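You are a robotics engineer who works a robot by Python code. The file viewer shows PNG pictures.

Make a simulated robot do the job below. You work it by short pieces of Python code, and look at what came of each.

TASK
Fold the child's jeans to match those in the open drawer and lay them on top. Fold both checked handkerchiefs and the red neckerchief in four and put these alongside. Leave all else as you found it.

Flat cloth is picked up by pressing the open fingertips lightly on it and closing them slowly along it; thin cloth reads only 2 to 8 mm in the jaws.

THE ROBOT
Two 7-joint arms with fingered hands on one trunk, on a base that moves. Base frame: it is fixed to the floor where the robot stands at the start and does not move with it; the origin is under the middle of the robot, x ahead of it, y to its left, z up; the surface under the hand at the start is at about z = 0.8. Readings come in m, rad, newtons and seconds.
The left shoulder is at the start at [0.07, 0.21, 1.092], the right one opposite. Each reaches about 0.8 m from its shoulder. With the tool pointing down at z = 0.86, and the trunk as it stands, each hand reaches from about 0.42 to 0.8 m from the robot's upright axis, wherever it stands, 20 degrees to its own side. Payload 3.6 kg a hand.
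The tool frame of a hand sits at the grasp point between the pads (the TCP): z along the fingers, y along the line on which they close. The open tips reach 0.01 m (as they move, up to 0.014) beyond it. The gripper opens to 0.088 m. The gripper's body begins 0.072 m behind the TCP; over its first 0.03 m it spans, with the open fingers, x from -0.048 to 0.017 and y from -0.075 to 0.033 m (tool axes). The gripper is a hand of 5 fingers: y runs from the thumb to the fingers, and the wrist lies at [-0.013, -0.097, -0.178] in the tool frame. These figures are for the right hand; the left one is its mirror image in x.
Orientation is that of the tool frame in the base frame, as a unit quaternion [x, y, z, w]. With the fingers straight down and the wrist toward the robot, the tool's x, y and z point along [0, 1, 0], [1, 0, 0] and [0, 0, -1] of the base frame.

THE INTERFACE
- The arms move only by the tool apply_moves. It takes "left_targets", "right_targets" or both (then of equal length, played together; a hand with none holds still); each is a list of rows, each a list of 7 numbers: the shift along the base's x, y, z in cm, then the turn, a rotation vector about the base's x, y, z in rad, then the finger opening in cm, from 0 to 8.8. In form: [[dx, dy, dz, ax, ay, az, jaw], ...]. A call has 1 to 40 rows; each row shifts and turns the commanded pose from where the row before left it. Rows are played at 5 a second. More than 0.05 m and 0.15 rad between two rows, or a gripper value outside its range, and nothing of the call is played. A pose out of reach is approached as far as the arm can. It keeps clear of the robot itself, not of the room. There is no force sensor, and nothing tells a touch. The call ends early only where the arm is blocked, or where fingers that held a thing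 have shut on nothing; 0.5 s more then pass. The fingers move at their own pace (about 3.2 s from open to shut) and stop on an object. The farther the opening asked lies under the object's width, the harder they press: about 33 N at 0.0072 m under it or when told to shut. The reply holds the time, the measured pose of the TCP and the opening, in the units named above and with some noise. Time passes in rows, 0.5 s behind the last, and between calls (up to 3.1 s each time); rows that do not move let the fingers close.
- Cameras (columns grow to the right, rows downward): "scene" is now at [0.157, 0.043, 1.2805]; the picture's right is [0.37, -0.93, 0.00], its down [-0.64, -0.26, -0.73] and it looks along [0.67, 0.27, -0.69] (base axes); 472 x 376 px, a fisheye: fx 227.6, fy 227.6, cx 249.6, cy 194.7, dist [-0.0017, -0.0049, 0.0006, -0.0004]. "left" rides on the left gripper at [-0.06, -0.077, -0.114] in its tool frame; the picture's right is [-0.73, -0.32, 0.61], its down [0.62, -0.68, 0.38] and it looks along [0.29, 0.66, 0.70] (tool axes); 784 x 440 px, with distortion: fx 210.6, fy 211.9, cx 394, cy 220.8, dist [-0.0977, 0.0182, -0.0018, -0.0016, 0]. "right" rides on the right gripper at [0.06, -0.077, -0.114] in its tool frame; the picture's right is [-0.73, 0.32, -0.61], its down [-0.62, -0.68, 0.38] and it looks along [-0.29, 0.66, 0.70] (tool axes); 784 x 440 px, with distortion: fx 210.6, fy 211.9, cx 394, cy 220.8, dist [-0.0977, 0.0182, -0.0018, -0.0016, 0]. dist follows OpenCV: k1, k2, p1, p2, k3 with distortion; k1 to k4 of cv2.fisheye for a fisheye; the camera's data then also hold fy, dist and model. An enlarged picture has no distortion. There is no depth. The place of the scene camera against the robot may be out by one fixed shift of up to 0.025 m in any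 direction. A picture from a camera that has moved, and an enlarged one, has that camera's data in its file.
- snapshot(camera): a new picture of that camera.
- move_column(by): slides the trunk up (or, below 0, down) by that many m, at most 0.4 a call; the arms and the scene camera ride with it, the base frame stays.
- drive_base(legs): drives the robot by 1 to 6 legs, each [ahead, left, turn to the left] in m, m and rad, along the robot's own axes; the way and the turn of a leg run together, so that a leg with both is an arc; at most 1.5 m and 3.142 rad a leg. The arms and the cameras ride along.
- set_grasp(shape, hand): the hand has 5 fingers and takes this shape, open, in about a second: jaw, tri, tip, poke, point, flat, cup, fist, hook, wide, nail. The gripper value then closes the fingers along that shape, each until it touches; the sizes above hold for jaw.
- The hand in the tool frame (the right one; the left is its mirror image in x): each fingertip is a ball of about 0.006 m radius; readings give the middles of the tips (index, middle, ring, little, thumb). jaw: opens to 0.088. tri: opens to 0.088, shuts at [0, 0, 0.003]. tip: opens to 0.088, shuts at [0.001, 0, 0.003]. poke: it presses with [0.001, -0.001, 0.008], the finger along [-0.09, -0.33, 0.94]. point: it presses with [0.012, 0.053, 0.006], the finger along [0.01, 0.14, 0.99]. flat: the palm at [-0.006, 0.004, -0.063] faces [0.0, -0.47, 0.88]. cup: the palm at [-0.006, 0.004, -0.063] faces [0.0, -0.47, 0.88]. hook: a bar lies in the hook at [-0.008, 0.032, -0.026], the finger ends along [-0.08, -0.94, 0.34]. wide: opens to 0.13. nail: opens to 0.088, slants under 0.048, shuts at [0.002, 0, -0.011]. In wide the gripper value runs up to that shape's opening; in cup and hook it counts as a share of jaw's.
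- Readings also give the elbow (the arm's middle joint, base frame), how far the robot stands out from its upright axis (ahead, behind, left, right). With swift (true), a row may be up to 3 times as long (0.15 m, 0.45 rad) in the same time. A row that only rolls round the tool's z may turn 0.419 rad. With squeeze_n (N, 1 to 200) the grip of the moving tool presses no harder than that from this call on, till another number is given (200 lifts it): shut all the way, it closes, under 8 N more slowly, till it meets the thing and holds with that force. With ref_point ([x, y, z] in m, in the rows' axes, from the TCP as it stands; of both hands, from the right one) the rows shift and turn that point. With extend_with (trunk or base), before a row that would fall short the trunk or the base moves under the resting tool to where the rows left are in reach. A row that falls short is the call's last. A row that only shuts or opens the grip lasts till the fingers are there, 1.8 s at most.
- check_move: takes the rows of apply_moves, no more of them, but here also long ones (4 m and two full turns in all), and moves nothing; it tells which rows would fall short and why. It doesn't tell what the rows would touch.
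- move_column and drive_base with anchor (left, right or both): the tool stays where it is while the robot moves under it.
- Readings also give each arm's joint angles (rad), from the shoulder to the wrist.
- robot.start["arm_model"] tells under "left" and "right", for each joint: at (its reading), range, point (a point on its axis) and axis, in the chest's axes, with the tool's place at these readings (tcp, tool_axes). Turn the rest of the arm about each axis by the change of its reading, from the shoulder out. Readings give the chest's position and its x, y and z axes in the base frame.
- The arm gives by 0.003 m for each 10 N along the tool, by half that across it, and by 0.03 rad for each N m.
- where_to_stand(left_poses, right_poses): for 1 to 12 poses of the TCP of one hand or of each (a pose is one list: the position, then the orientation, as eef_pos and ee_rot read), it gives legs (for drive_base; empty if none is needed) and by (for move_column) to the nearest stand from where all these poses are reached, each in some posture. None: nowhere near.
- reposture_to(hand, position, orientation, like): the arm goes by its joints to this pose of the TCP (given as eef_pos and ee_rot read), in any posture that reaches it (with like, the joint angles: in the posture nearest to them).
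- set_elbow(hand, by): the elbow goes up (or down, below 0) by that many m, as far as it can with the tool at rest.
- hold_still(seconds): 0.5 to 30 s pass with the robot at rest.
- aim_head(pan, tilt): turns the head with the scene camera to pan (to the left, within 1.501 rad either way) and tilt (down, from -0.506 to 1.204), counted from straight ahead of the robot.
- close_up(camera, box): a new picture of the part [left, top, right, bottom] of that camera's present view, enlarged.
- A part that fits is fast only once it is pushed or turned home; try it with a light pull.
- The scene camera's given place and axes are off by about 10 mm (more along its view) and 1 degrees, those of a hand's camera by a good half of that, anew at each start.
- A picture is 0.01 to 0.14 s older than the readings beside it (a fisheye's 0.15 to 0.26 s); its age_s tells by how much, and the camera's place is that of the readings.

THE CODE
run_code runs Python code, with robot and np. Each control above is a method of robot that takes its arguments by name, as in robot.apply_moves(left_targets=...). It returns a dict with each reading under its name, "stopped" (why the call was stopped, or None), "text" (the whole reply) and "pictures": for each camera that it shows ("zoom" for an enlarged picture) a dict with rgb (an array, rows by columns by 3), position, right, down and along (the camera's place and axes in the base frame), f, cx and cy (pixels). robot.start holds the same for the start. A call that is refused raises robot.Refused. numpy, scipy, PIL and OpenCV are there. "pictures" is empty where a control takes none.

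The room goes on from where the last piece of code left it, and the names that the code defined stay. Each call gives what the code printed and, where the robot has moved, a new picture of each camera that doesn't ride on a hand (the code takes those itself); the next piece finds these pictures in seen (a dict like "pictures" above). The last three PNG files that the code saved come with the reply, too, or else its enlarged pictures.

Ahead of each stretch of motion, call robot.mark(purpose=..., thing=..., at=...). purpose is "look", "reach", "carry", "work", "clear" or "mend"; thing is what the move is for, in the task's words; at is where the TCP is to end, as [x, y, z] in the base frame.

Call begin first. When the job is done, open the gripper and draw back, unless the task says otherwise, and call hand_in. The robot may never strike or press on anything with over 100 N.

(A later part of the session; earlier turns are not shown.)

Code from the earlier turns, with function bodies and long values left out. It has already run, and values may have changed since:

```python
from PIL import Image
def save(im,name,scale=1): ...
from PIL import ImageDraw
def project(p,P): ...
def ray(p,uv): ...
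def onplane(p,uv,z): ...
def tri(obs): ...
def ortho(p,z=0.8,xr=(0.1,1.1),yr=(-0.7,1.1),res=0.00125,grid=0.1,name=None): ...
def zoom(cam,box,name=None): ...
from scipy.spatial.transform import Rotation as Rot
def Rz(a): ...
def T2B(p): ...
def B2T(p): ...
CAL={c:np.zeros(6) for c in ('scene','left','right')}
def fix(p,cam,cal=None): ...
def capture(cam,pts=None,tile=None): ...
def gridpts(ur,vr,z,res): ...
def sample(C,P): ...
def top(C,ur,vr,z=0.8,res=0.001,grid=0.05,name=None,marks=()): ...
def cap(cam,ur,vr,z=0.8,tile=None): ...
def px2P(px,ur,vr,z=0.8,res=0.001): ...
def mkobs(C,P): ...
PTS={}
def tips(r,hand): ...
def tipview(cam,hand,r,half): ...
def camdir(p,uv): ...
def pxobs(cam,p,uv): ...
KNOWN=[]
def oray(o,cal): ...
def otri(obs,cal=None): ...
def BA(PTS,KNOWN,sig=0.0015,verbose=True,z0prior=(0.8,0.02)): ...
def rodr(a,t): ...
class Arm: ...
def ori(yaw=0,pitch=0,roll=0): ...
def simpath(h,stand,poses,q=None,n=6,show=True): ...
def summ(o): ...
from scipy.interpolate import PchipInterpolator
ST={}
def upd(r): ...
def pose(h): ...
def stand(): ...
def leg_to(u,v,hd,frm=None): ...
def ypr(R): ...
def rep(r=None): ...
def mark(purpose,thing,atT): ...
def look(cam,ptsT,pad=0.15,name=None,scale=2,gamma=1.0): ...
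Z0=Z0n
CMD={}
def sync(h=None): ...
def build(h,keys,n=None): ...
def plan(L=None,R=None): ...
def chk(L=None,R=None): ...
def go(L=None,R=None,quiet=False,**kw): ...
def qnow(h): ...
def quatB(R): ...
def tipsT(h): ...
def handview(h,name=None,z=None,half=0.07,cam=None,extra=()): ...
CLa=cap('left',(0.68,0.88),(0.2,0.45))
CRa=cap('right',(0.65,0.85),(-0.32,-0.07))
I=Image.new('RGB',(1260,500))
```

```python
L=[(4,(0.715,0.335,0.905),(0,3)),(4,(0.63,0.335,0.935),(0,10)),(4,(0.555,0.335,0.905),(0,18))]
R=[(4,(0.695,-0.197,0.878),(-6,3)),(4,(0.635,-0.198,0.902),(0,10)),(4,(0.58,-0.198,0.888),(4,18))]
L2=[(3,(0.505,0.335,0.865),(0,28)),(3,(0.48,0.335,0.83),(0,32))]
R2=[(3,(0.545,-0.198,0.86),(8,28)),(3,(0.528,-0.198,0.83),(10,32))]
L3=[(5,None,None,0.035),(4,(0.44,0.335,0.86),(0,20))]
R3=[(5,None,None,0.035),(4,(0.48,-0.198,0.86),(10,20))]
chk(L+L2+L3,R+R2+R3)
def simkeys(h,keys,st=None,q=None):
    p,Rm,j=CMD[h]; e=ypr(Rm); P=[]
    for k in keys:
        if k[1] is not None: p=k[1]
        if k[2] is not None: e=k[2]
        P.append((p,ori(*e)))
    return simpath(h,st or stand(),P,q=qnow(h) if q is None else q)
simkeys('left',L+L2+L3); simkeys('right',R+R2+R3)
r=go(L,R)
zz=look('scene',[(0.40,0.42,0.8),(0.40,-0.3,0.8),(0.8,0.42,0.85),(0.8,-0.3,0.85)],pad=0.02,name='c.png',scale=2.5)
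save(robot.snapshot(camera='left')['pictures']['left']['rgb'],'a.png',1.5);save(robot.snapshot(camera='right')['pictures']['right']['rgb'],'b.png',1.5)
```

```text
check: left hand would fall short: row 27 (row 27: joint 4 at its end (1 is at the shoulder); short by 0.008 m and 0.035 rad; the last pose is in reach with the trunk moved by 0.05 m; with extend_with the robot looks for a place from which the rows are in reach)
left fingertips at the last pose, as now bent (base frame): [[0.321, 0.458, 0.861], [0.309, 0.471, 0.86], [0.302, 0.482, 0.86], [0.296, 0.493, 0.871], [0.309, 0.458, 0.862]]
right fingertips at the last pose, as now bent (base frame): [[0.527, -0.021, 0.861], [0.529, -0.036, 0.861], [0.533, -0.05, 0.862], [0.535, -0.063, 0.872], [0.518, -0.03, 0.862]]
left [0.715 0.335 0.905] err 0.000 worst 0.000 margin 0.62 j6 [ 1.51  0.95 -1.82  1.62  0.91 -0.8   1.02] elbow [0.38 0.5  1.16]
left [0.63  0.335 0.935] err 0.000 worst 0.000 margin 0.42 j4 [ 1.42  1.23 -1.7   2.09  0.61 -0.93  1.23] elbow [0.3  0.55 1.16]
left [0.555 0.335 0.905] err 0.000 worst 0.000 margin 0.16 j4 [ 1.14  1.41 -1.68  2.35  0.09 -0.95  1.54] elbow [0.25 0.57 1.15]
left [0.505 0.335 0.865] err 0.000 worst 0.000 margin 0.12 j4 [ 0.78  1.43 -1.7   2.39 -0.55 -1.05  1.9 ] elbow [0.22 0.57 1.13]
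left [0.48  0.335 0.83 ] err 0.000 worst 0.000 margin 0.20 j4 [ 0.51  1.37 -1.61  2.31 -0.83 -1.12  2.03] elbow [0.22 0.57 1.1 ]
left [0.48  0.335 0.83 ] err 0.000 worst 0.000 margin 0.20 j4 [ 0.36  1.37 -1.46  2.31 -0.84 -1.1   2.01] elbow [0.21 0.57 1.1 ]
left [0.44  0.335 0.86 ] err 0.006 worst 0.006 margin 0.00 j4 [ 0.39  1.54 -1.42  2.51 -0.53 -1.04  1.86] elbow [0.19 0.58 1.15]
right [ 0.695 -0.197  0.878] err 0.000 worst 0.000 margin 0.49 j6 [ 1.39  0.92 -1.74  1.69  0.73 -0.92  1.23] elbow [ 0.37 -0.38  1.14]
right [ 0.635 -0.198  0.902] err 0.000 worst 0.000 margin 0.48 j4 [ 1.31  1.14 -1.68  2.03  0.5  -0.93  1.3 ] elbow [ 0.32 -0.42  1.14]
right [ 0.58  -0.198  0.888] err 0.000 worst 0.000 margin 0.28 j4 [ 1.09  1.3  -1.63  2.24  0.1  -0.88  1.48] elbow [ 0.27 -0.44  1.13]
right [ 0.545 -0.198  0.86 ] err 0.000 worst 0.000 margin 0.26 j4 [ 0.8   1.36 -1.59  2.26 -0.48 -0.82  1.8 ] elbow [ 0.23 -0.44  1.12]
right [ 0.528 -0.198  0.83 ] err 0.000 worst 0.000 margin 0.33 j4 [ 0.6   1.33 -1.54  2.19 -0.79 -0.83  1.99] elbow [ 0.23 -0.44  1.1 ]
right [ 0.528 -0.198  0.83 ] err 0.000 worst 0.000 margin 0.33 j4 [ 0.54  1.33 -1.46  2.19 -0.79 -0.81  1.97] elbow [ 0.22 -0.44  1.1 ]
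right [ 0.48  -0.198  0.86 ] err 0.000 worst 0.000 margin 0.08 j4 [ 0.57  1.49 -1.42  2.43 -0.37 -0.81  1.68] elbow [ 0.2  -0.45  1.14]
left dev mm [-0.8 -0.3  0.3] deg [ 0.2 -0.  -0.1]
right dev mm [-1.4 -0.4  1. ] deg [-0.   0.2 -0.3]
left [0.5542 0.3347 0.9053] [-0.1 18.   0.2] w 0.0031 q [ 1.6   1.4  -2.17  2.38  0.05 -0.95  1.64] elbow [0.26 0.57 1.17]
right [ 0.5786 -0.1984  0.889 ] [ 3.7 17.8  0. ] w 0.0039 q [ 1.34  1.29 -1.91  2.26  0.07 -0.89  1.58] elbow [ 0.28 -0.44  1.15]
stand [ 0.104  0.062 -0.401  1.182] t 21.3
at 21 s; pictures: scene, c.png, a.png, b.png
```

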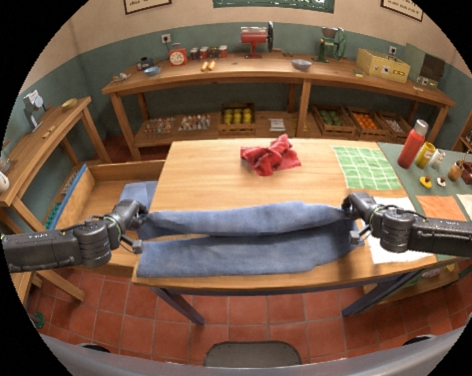

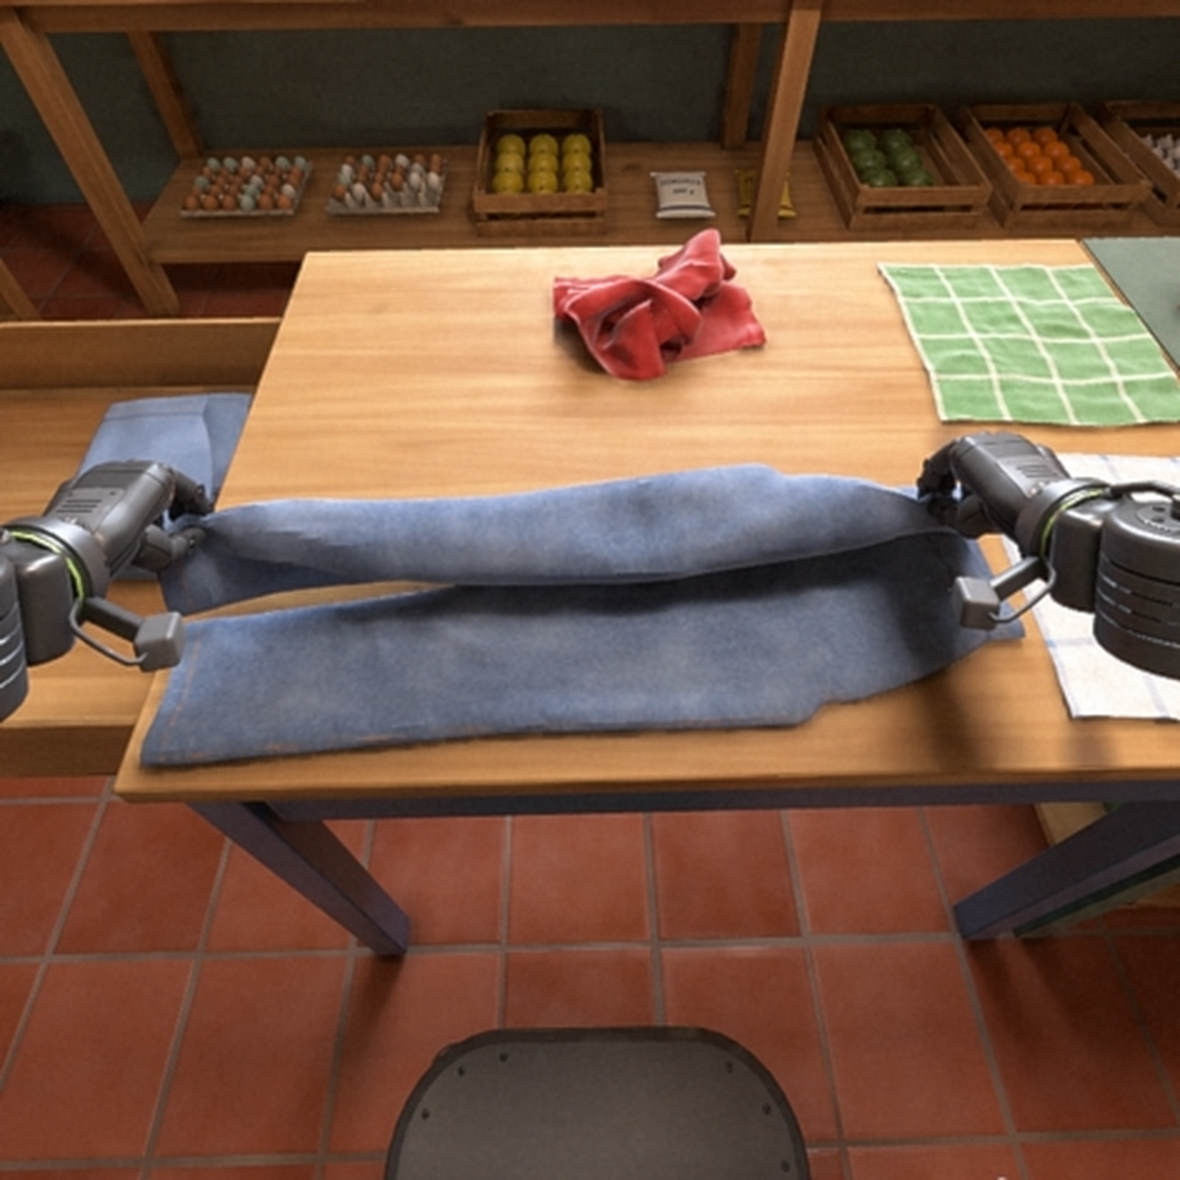

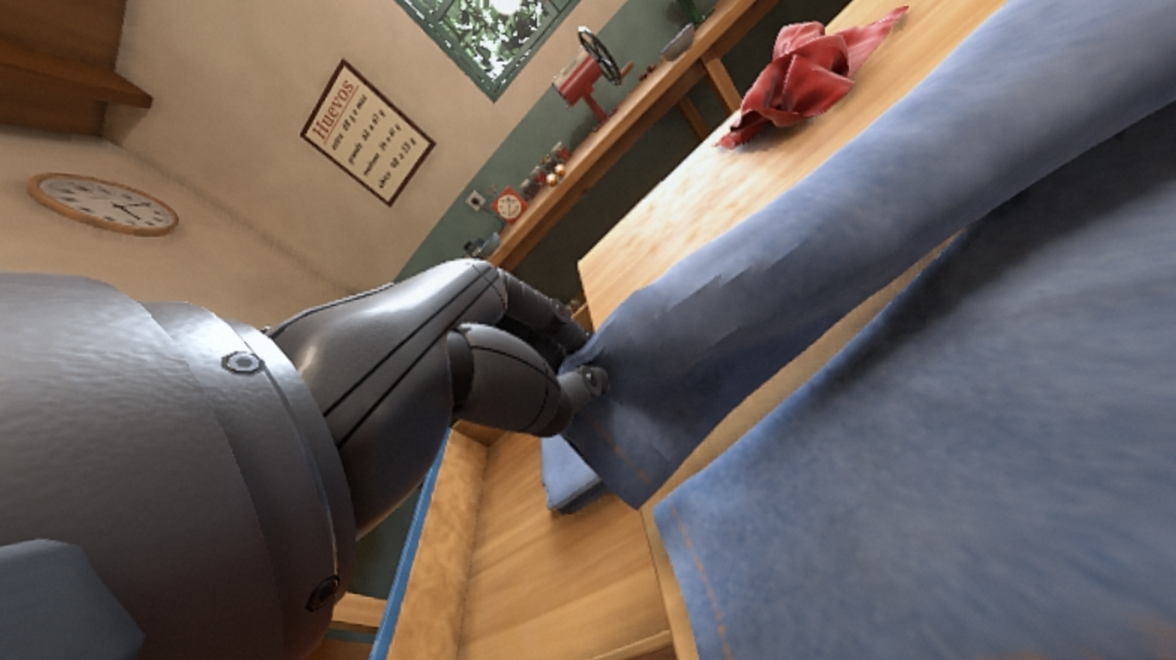

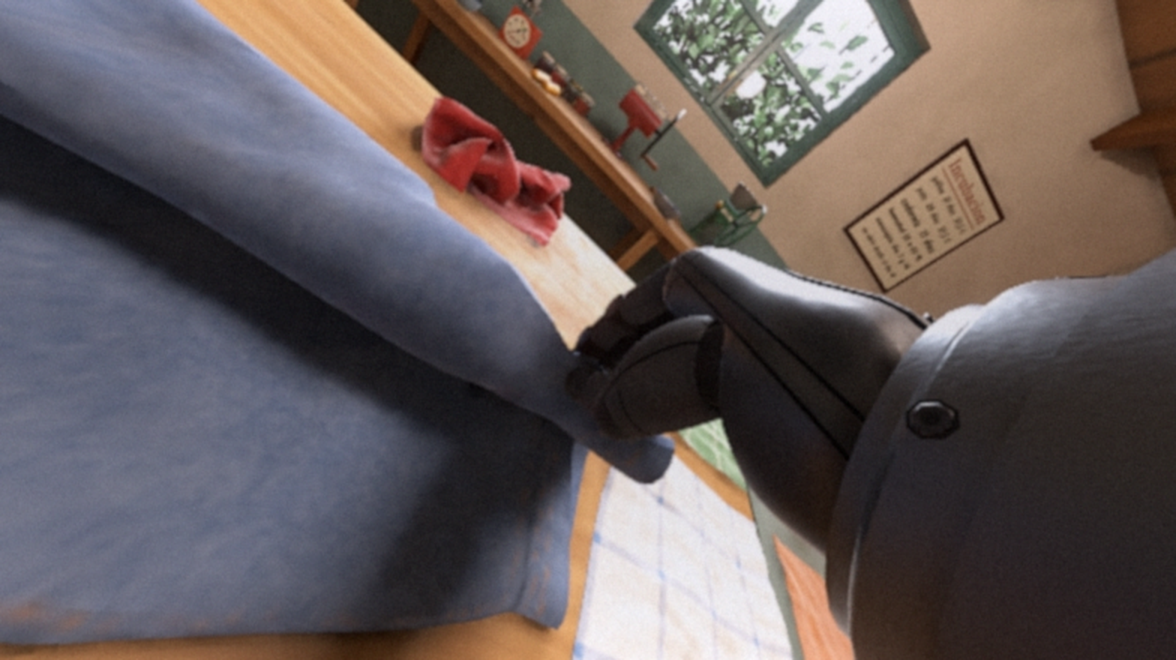

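```python
cal,Z0n,out=BA(PTS,KNOWN,z0prior=(0.800,0.001)); CAL.update(cal); Z0=0.80
ur,vr=(0.38,0.88),(-0.35,0.45)
C=cap('scene',ur,vr); top(C,ur,vr,z=0.805,res=0.0006,name='a.png')
zr=look('right',[(0.55,0.1,0.9),(0.7,0.1,0.9),(0.55,-0.25,0.88),(0.7,-0.25,0.9),(0.6,-0.2,0.8)],pad=0.02,name='b.png',gamma=0.7)
zl=look('left',[(0.55,-0.1,0.9),(0.7,-0.1,0.9),(0.55,0.38,0.9),(0.55,0.38,0.8),(0.6,0,0.8)],pad=0.02,name='c.png',gamma=0.7)
```

```text
z0 0.799172684186737 +- 0.0011298097575445486 cost 37.13394652999671
scene [-0.0033  0.0021  0.0126 -0.0046  0.0142 -0.0046]
left [ 0.0015  0.0003  0.0048 -0.0004  0.0008 -0.0008]
right [-0.001  -0.0093  0.002   0.0051  0.0017  0.0078]
at 21 s; pictures: a.png, b.png, c.png
```

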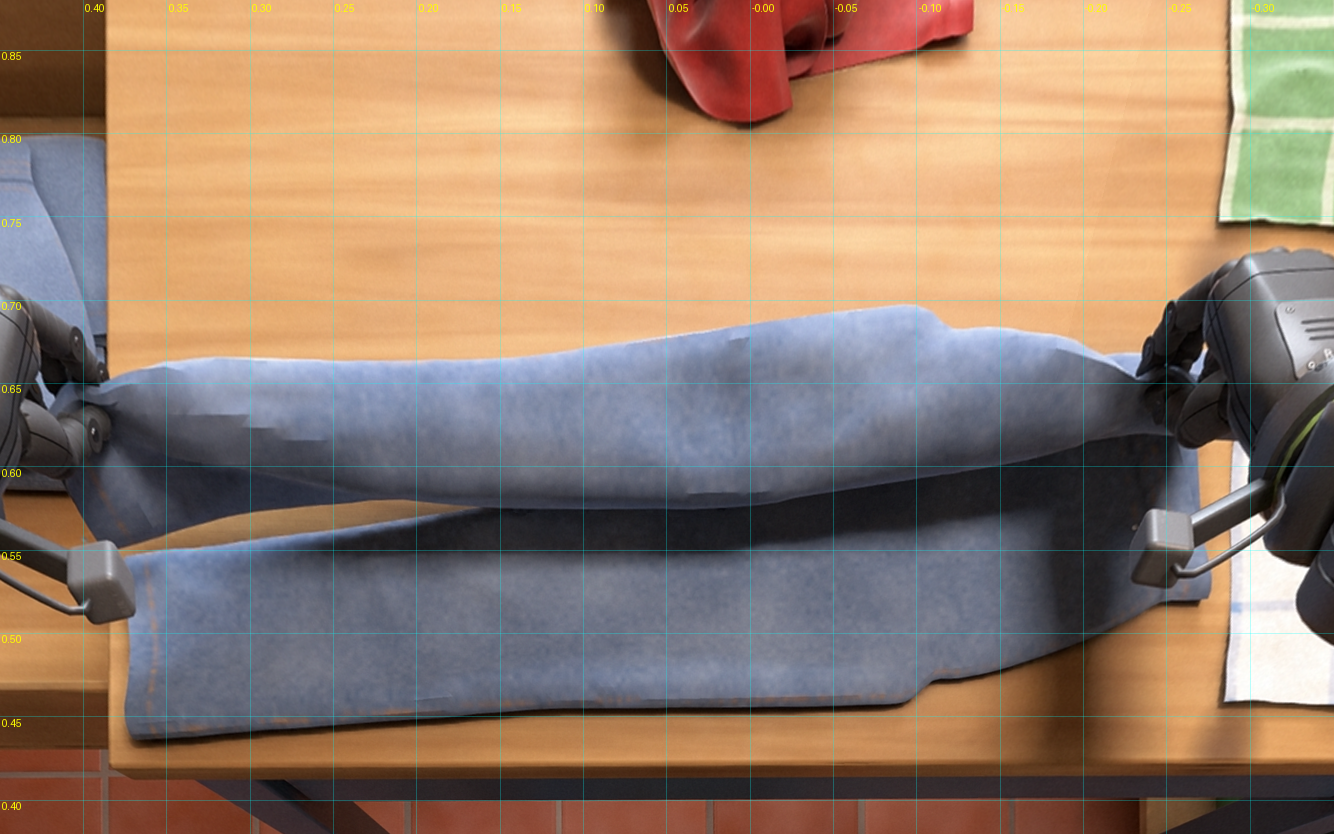

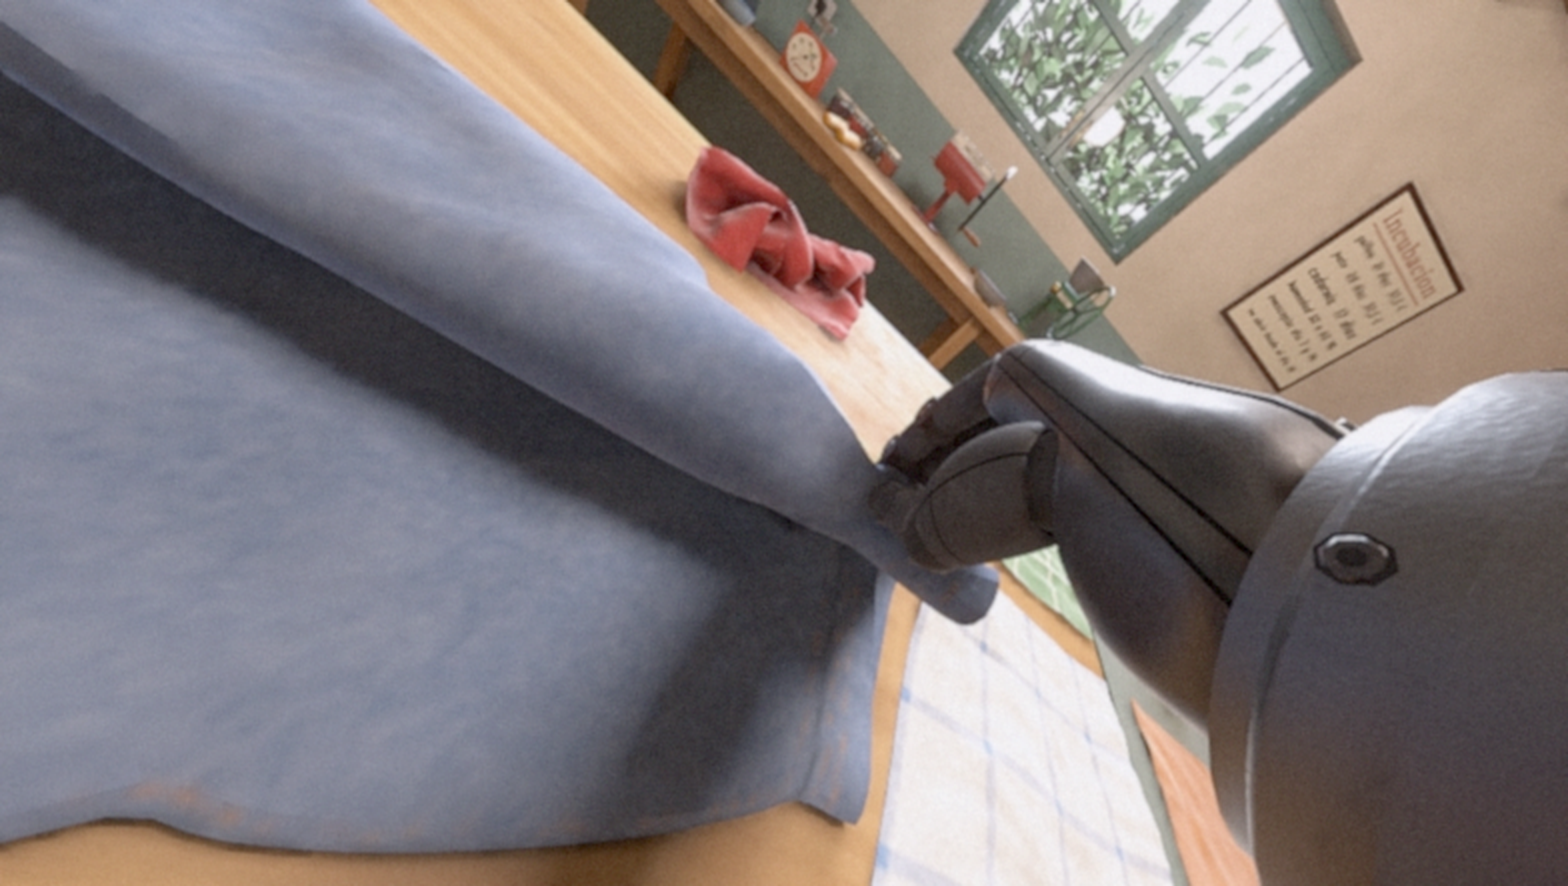

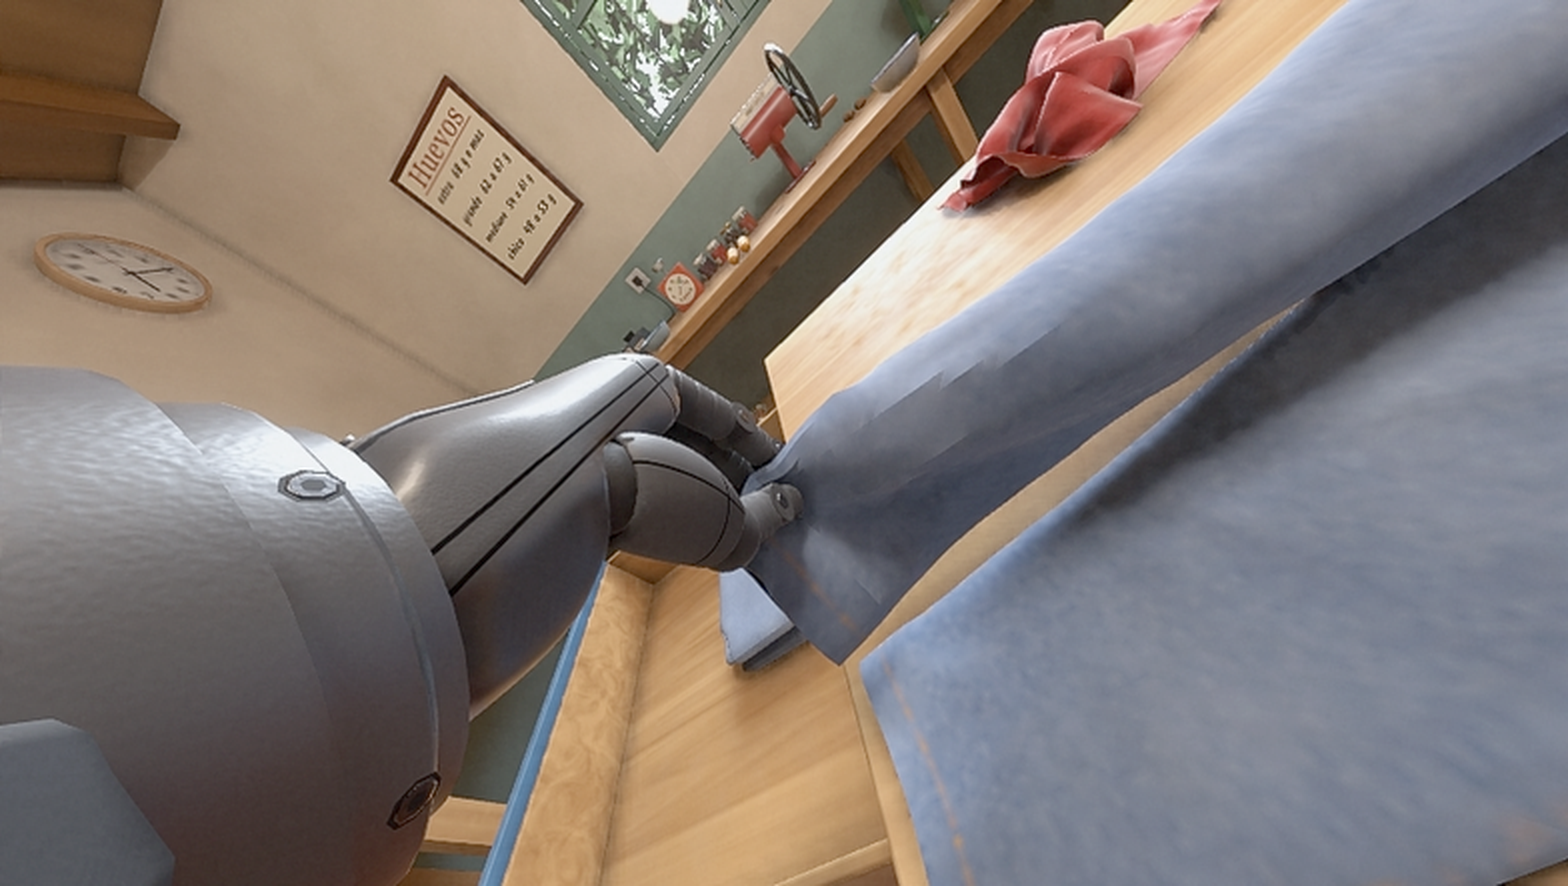

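```python
def T3(*obs):
    X=otri(list(obs)); e=[np.linalg.norm(np.cross(X-oray(o,CAL)[0],oray(o,CAL)[1])) for o in obs]
    return B2T(X).round(3),(np.array(e)*1000).round(1)
def mo(C,px,ur,vr,z,res): return mkobs(C,px2P(px,ur,vr,z,res))
def zo(cam,z,px,s=2): return pxobs(cam,z,np.array(px)/s-0.5)
print('hip notch',T3(mo(C,(950,328),ur,vr,0.805,0.0006),zo('right',zr,(710,293))))
print('cuff inner',T3(mo(C,(125,548),ur,vr,0.805,0.0006),zo('left',zl,(840,665))))
print('near cuff inner',B2T(onplane(fix(zl,'left'),np.array((862,663))/2,0.81)))
```

```text
hip notch (array([ 0.619, -0.093,  0.885]), array([0.7, 0.7]))
cuff inner (array([0.435, 0.261, 1.01 ]), array([3.5, 3.5]))
near cuff inner [0.54263634 0.37055737 0.81      ]
at 21 s; pictures: none, as the robot has not moved
```

```python
L2=[(2,(0.51,0.333,0.868),(0,29)),(3,(0.478,0.331,0.833),(0,40))]
R2=[(2,(0.55,-0.197,0.865),(7,30)),(3,(0.53,-0.196,0.836),(10,43))]
chk(L2,R2)
r=go(L2,R2)
C=cap('scene',ur,vr); top(C,ur,vr,z=0.81,res=0.0006,name='a.png')
save(robot.snapshot(camera='left')['pictures']['left']['rgb'],'b.png',1.5);save(robot.snapshot(camera='right')['pictures']['right']['rgb'],'c.png',1.5)
```

```text
check: every row is in reach
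left fingertips at the last pose, as now bent (base frame): [[0.358, 0.465, 0.839], [0.347, 0.477, 0.835], [0.339, 0.49, 0.834], [0.329, 0.501, 0.844], [0.347, 0.464, 0.836]]
right fingertips at the last pose, as now bent (base frame): [[0.573, -0.005, 0.843], [0.575, -0.018, 0.84], [0.578, -0.033, 0.839], [0.578, -0.047, 0.848], [0.564, -0.013, 0.839]]
left dev mm [-1.4  0.2  0.7] deg [-0.1  0.1 -0.1]
right dev mm [-1.7 -1.2  0.8] deg [-0.3  0.2 -0.6]
left [0.4766 0.3312 0.8337] [-0.1 39.9 -0.1] w 0.0029 q [ 0.83  1.31 -2.06  2.28 -1.03 -1.33  2.18] elbow [0.24 0.56 1.1 ]
right [ 0.5283 -0.1972  0.8368] [ 9.6 42.8 -0.4] w 0.0039 q [ 0.92  1.27 -2.    2.14 -1.08 -1.08  2.24] elbow [ 0.26 -0.44  1.1 ]
stand [ 0.104  0.062 -0.401  1.182] t 22.8
at 23 s; pictures: scene, a.png, b.png, c.png
```

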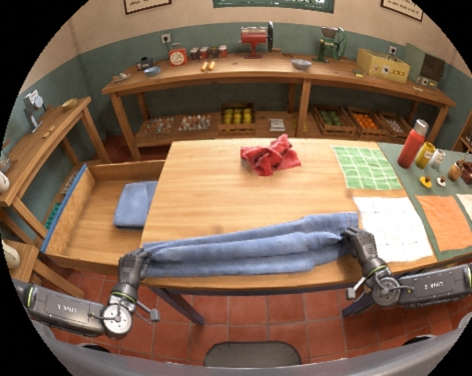

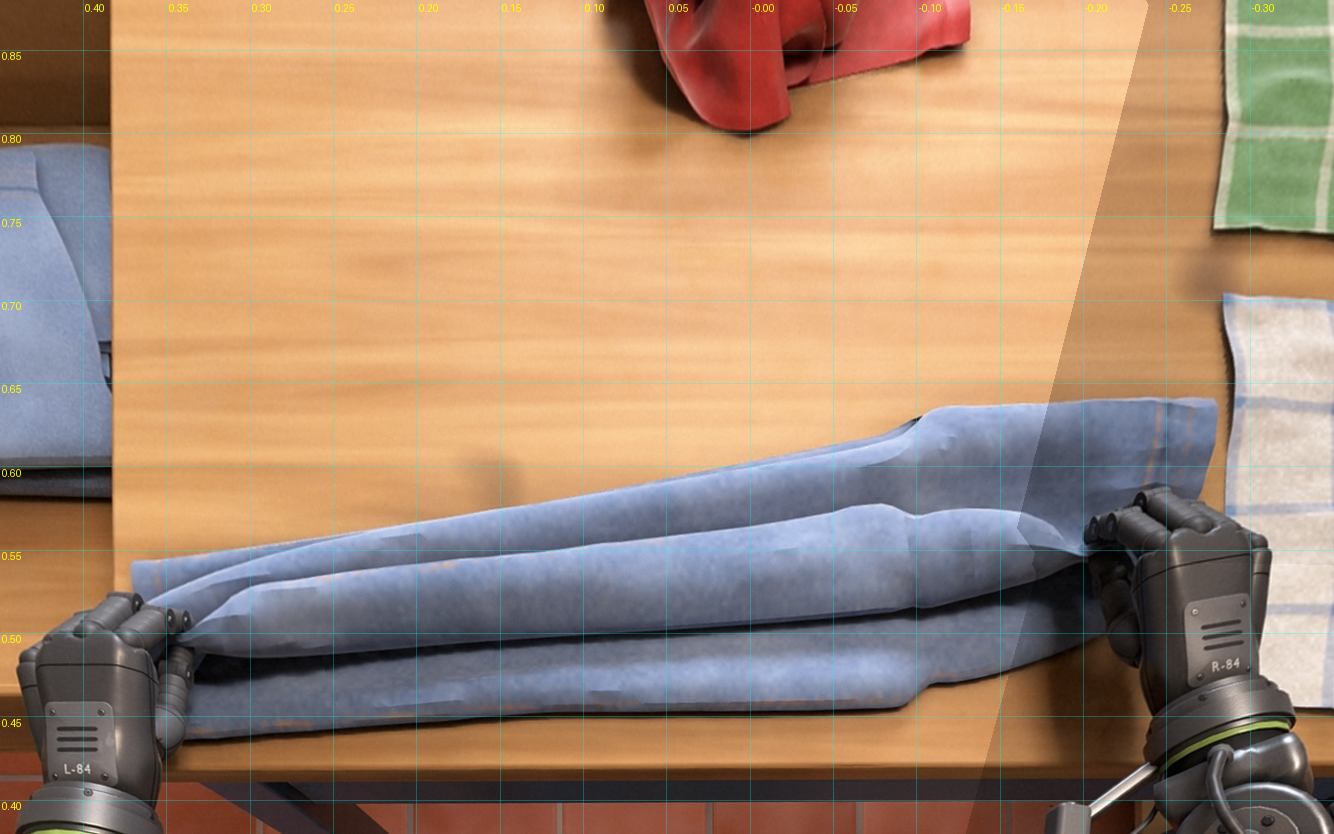

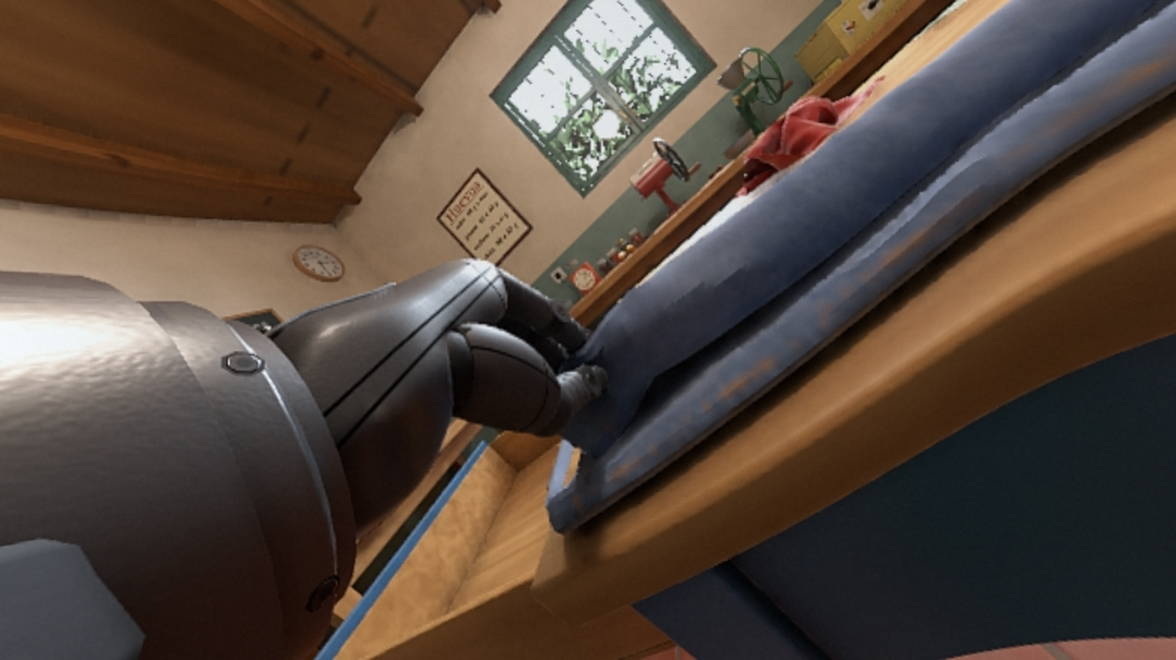

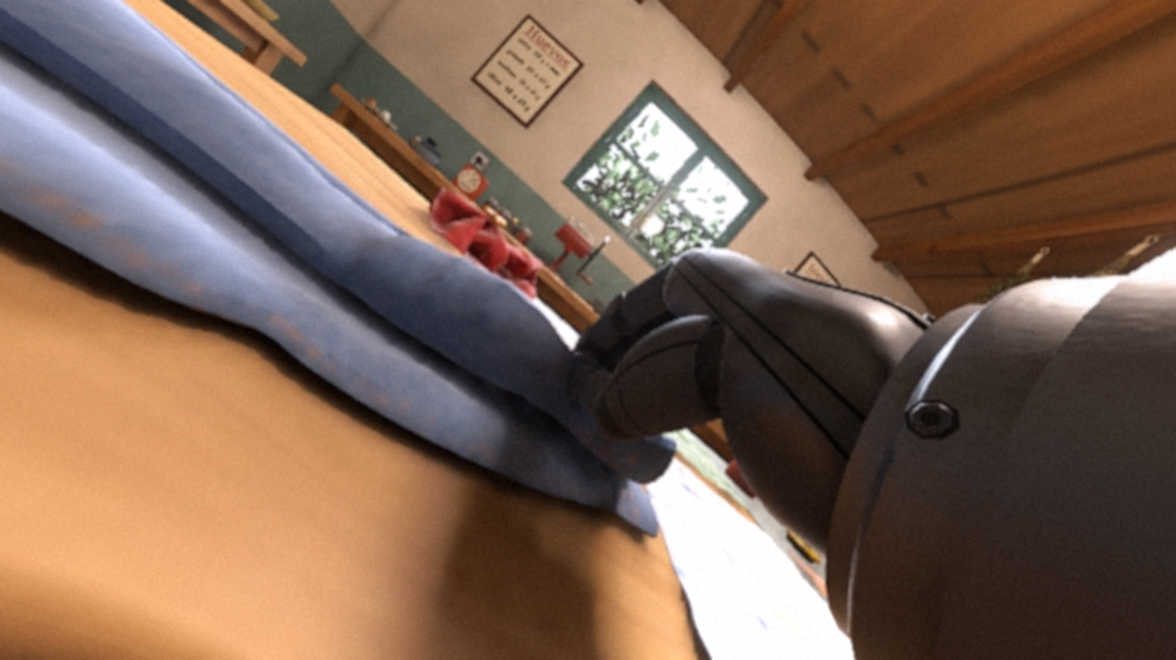

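```python
mark('clear',"child's jeans",(0.46,0.32,0.835))
L3=[(2,(0.478,0.322,0.831),None,0.0),(6,(0.462,0.32,0.833),(0,36),0.03)]
R3=[(2,(0.528,-0.19,0.833),None,0.0),(6,(0.505,-0.19,0.833),(10,40),0.03)]
chk(L3,R3)
r=go(L3,R3)
C=cap('scene',ur,vr); top(C,ur,vr,z=0.81,res=0.0006,name='a.png')
save(robot.snapshot(camera='left')['pictures']['left']['rgb'],'b.png',1.5);save(robot.snapshot(camera='right')['pictures']['right']['rgb'],'c.png',1.5)
```

```text
check: every row is in reach
left fingertips at the last pose, as now bent (base frame): [[0.347, 0.45, 0.838], [0.337, 0.461, 0.835], [0.328, 0.475, 0.834], [0.318, 0.485, 0.844], [0.335, 0.449, 0.837]]
right fingertips at the last pose, as now bent (base frame): [[0.547, -0.007, 0.839], [0.549, -0.02, 0.837], [0.553, -0.036, 0.836], [0.553, -0.049, 0.845], [0.538, -0.015, 0.837]]
left dev mm [-1.1  0.1  0.7] deg [ 0.2 -0.1 -0. ]
right dev mm [-1.7 -0.4  1.4] deg [ 0.3 -0.1 -0.1]
left [0.4609 0.3201 0.8337] [-0.1 36.1  0.2] w 0.0299 q [ 0.69  1.33 -1.92  2.34 -0.98 -1.3   2.09] elbow [0.23 0.56 1.1 ]
right [ 0.5033 -0.1904  0.8344] [ 9.6 40.2  0.4] w 0.0286 q [ 0.88  1.3  -2.01  2.21 -1.07 -1.09  2.2 ] elbow [ 0.25 -0.44  1.1 ]
stand [ 0.104  0.062 -0.401  1.182] t 25.2
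at 25 s; pictures: scene, a.png, b.png, c.png
```

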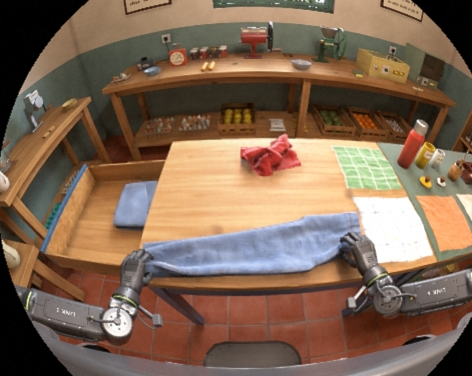

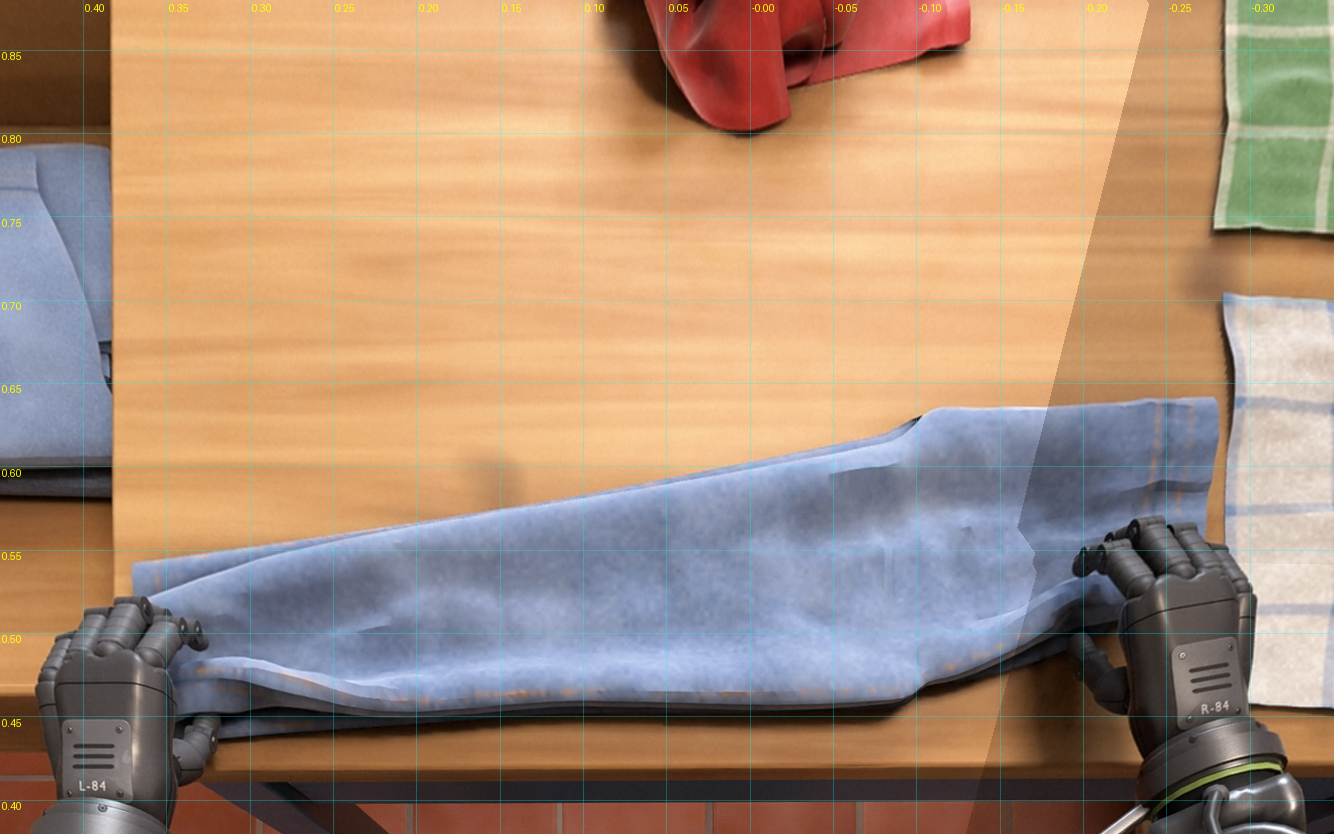

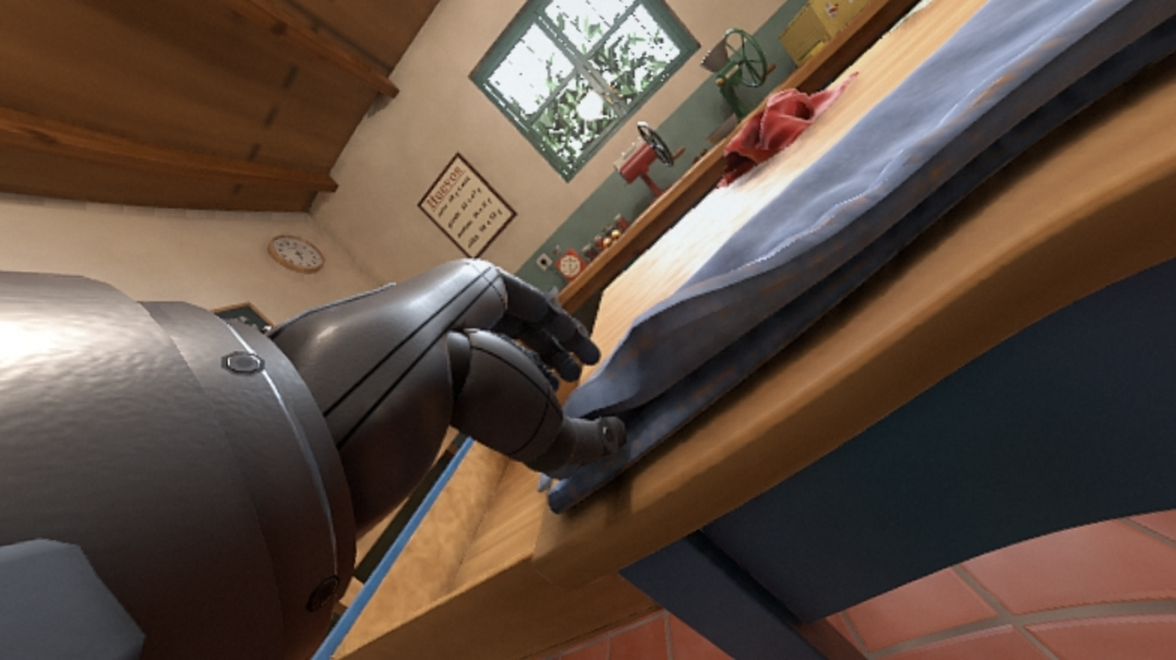

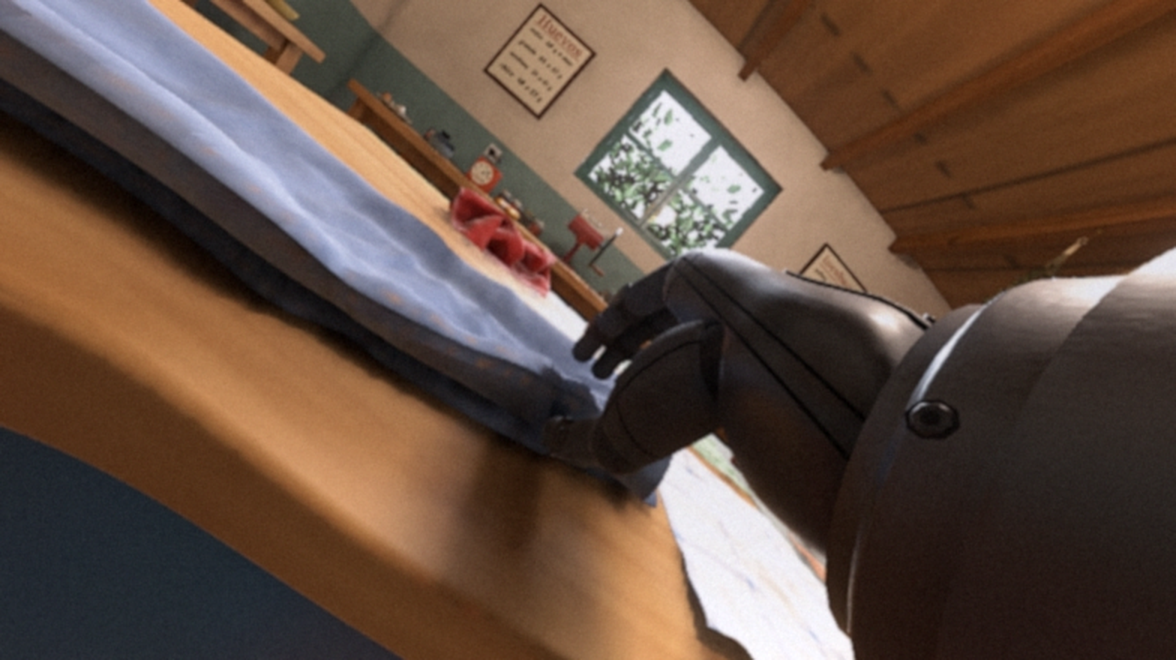

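```python
mark('reach',"child's jeans",(0.49,0.355,0.81))
L=[(4,(0.462,0.328,0.872),(-8,22),0.036),(13,(0.495,0.355,0.875),(-90,7),0.05)]
R=[(4,(0.497,-0.198,0.872),(18,26),0.036),(13,(0.575,-0.25,0.88),(90,7),0.05)]
simkeys('left',L); simkeys('right',R)
c=chk(L,R)
```

```text
left [0.462 0.328 0.872] err 0.000 worst 0.000 margin 0.02 j4 [ 0.69  1.58 -1.63  2.5  -0.51 -0.87  1.81] elbow [0.19 0.58 1.16]
left [0.495 0.355 0.875] err 0.000 worst 0.000 margin 0.23 j1 [-0.93  2.11  0.16  1.81 -0.16  0.73  1.07] elbow [0.32 0.53 1.26]
right [ 0.497 -0.198  0.872] err 0.000 worst 0.000 margin 0.15 j4 [ 0.88  1.53 -1.72  2.36 -0.6  -0.62  1.83] elbow [ 0.2  -0.46  1.15]
right [ 0.575 -0.25   0.88 ] err 0.000 worst 0.000 margin 0.33 j6 [ 1.48  1.13 -1.9   1.43 -0.7   1.09  1.47] elbow [ 0.32 -0.42  1.16]
Traceback (most recent call last):
  File "code26", line 6, in <module>
    c=chk(L,R)
  File "code16", line 30, in chk
    a,P=plan(L,R); r=robot.check_move(**a); print('check:',r['text'][:900]); return r
        ~~~~^^^^^
  File "code16", line 27, in plan
    if K: a[h+'_targets'],P[h]=build(h,K,n)
                               ~~~~~^^^^^^^
  File "code16", line 21, in build
    assert np.linalg.norm(d)<=0.05 and np.linalg.norm(rv)<=0.15,(h,len(rows),np.linalg.norm(d),np.linalg.norm(rv))
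           ^^^^^^^^^^^^^^^^^^^^^^^^^^^^^^^^^^^^^^^^^^^^^^^^^^^^
AssertionError: ('left', 8, np.float64(0.0044241806937370546), np.float64(0.15037508434844768))
at 25 s; pictures: none, as the robot has not moved
```

```python
def build(h,keys,n,stretch=1.0,lim=(0.05,0.15)):
    p,R,j=CMD[h]; e=ypr(R); T=[0]; V=[np.r_[p,e]]; J=[j]
    for k in keys:
        T.append(T[-1]+k[0]); v=V[-1].copy()
        if k[1] is not None: v[:3]=k[1]
        if k[2] is not None: v[3:]=(list(k[2])+[0,0])[:3]
        V.append(v); J.append(J[-1] if len(k)<4 or k[3] is None else k[3])
    N=T[-1]; V=np.array(V)
    d0=(V[1]-V[0])/max(T[1],1); d1=(V[-1]-V[-2])/max(T[-1]-T[-2],1)
    f=PchipInterpolator(np.r_[-1,T,N+1],np.vstack([V[0]-0.4*d0,V,V[-1]+0.3*d1]))
    m=int(round(n*stretch)); ts=np.arange(1,m+1)*n/m; X=f(np.minimum(ts,N)); jj=np.interp(ts,T,J)
    rows=[]; P=[]
    for x,w in zip(X,jj):
        R2=ori(*x[3:]); d=T2B(x[:3]-p); rv=T2B(Rot.from_matrix(R2@R.T).as_rotvec())
        if np.linalg.norm(d)>lim[0]*0.995 or np.linalg.norm(rv)>lim[1]*0.995: return None,None
        rows.append([float(a) for a in np.r_[d*100,rv,w*100]]); p,R=x[:3].copy(),R2; P.append((p,R,w))
    return rows,P
def plan(L=None,R=None,lim=(0.05,0.15)):
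    n=max(sum(k[0] for k in K) for K in (L,R) if K)
    for extra in range(0,60):
        a={}; P={}; ok=True
        for h,K in(('left',L),('right',R)):
            if K:
                a[h+'_targets'],P[h]=build(h,K,n,(n+extra)/n,lim); ok=ok and P[h] is not None
        if ok: return a,P
    raise ValueError('too fast')
def chk(L=None,R=None,show=True):
    a,P=plan(L,R); r=robot.check_move(**a); t=r['text'].split('\nleft fingertips')[0].split('\nright fingertips')[0]
    if show: print('check (%d rows):'%len(next(iter(a.values()))),t[:700])
    return 'every row is in reach' in t
if chk(L,R):
    r=go(L,R)
    C=cap('scene',ur,vr); top(C,ur,vr,z=0.81,res=0.0006,name='a.png')
    hl=handview('left','b.png',half=0.09); hr=handview('right','c.png',half=0.09)
```

```text
check (17 rows): every row is in reach
left dev mm [-1.6 -0.   0.5] deg [ 0.2  0.3 -0. ]
right dev mm [-1.6 -0.7  1.5] deg [ 0.2 -0.  -0.2]
left [0.4934 0.355  0.8755] [-90.    6.8  -0.3] w 0.0491 q [-0.88  2.38 -0.11  1.83  0.37  0.76  0.63] elbow [0.37 0.48 1.3 ]
right [ 0.5734 -0.2507  0.8815] [89.8  7.2 -0. ] w 0.0494 q [ 1.22  1.18 -1.52  1.47  2.27 -1.15 -1.56] elbow [ 0.31 -0.42  1.13]
stand [ 0.104  0.062 -0.401  1.182] t 31.2
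at 31 s; pictures: scene, a.png, b.png, c.png
```

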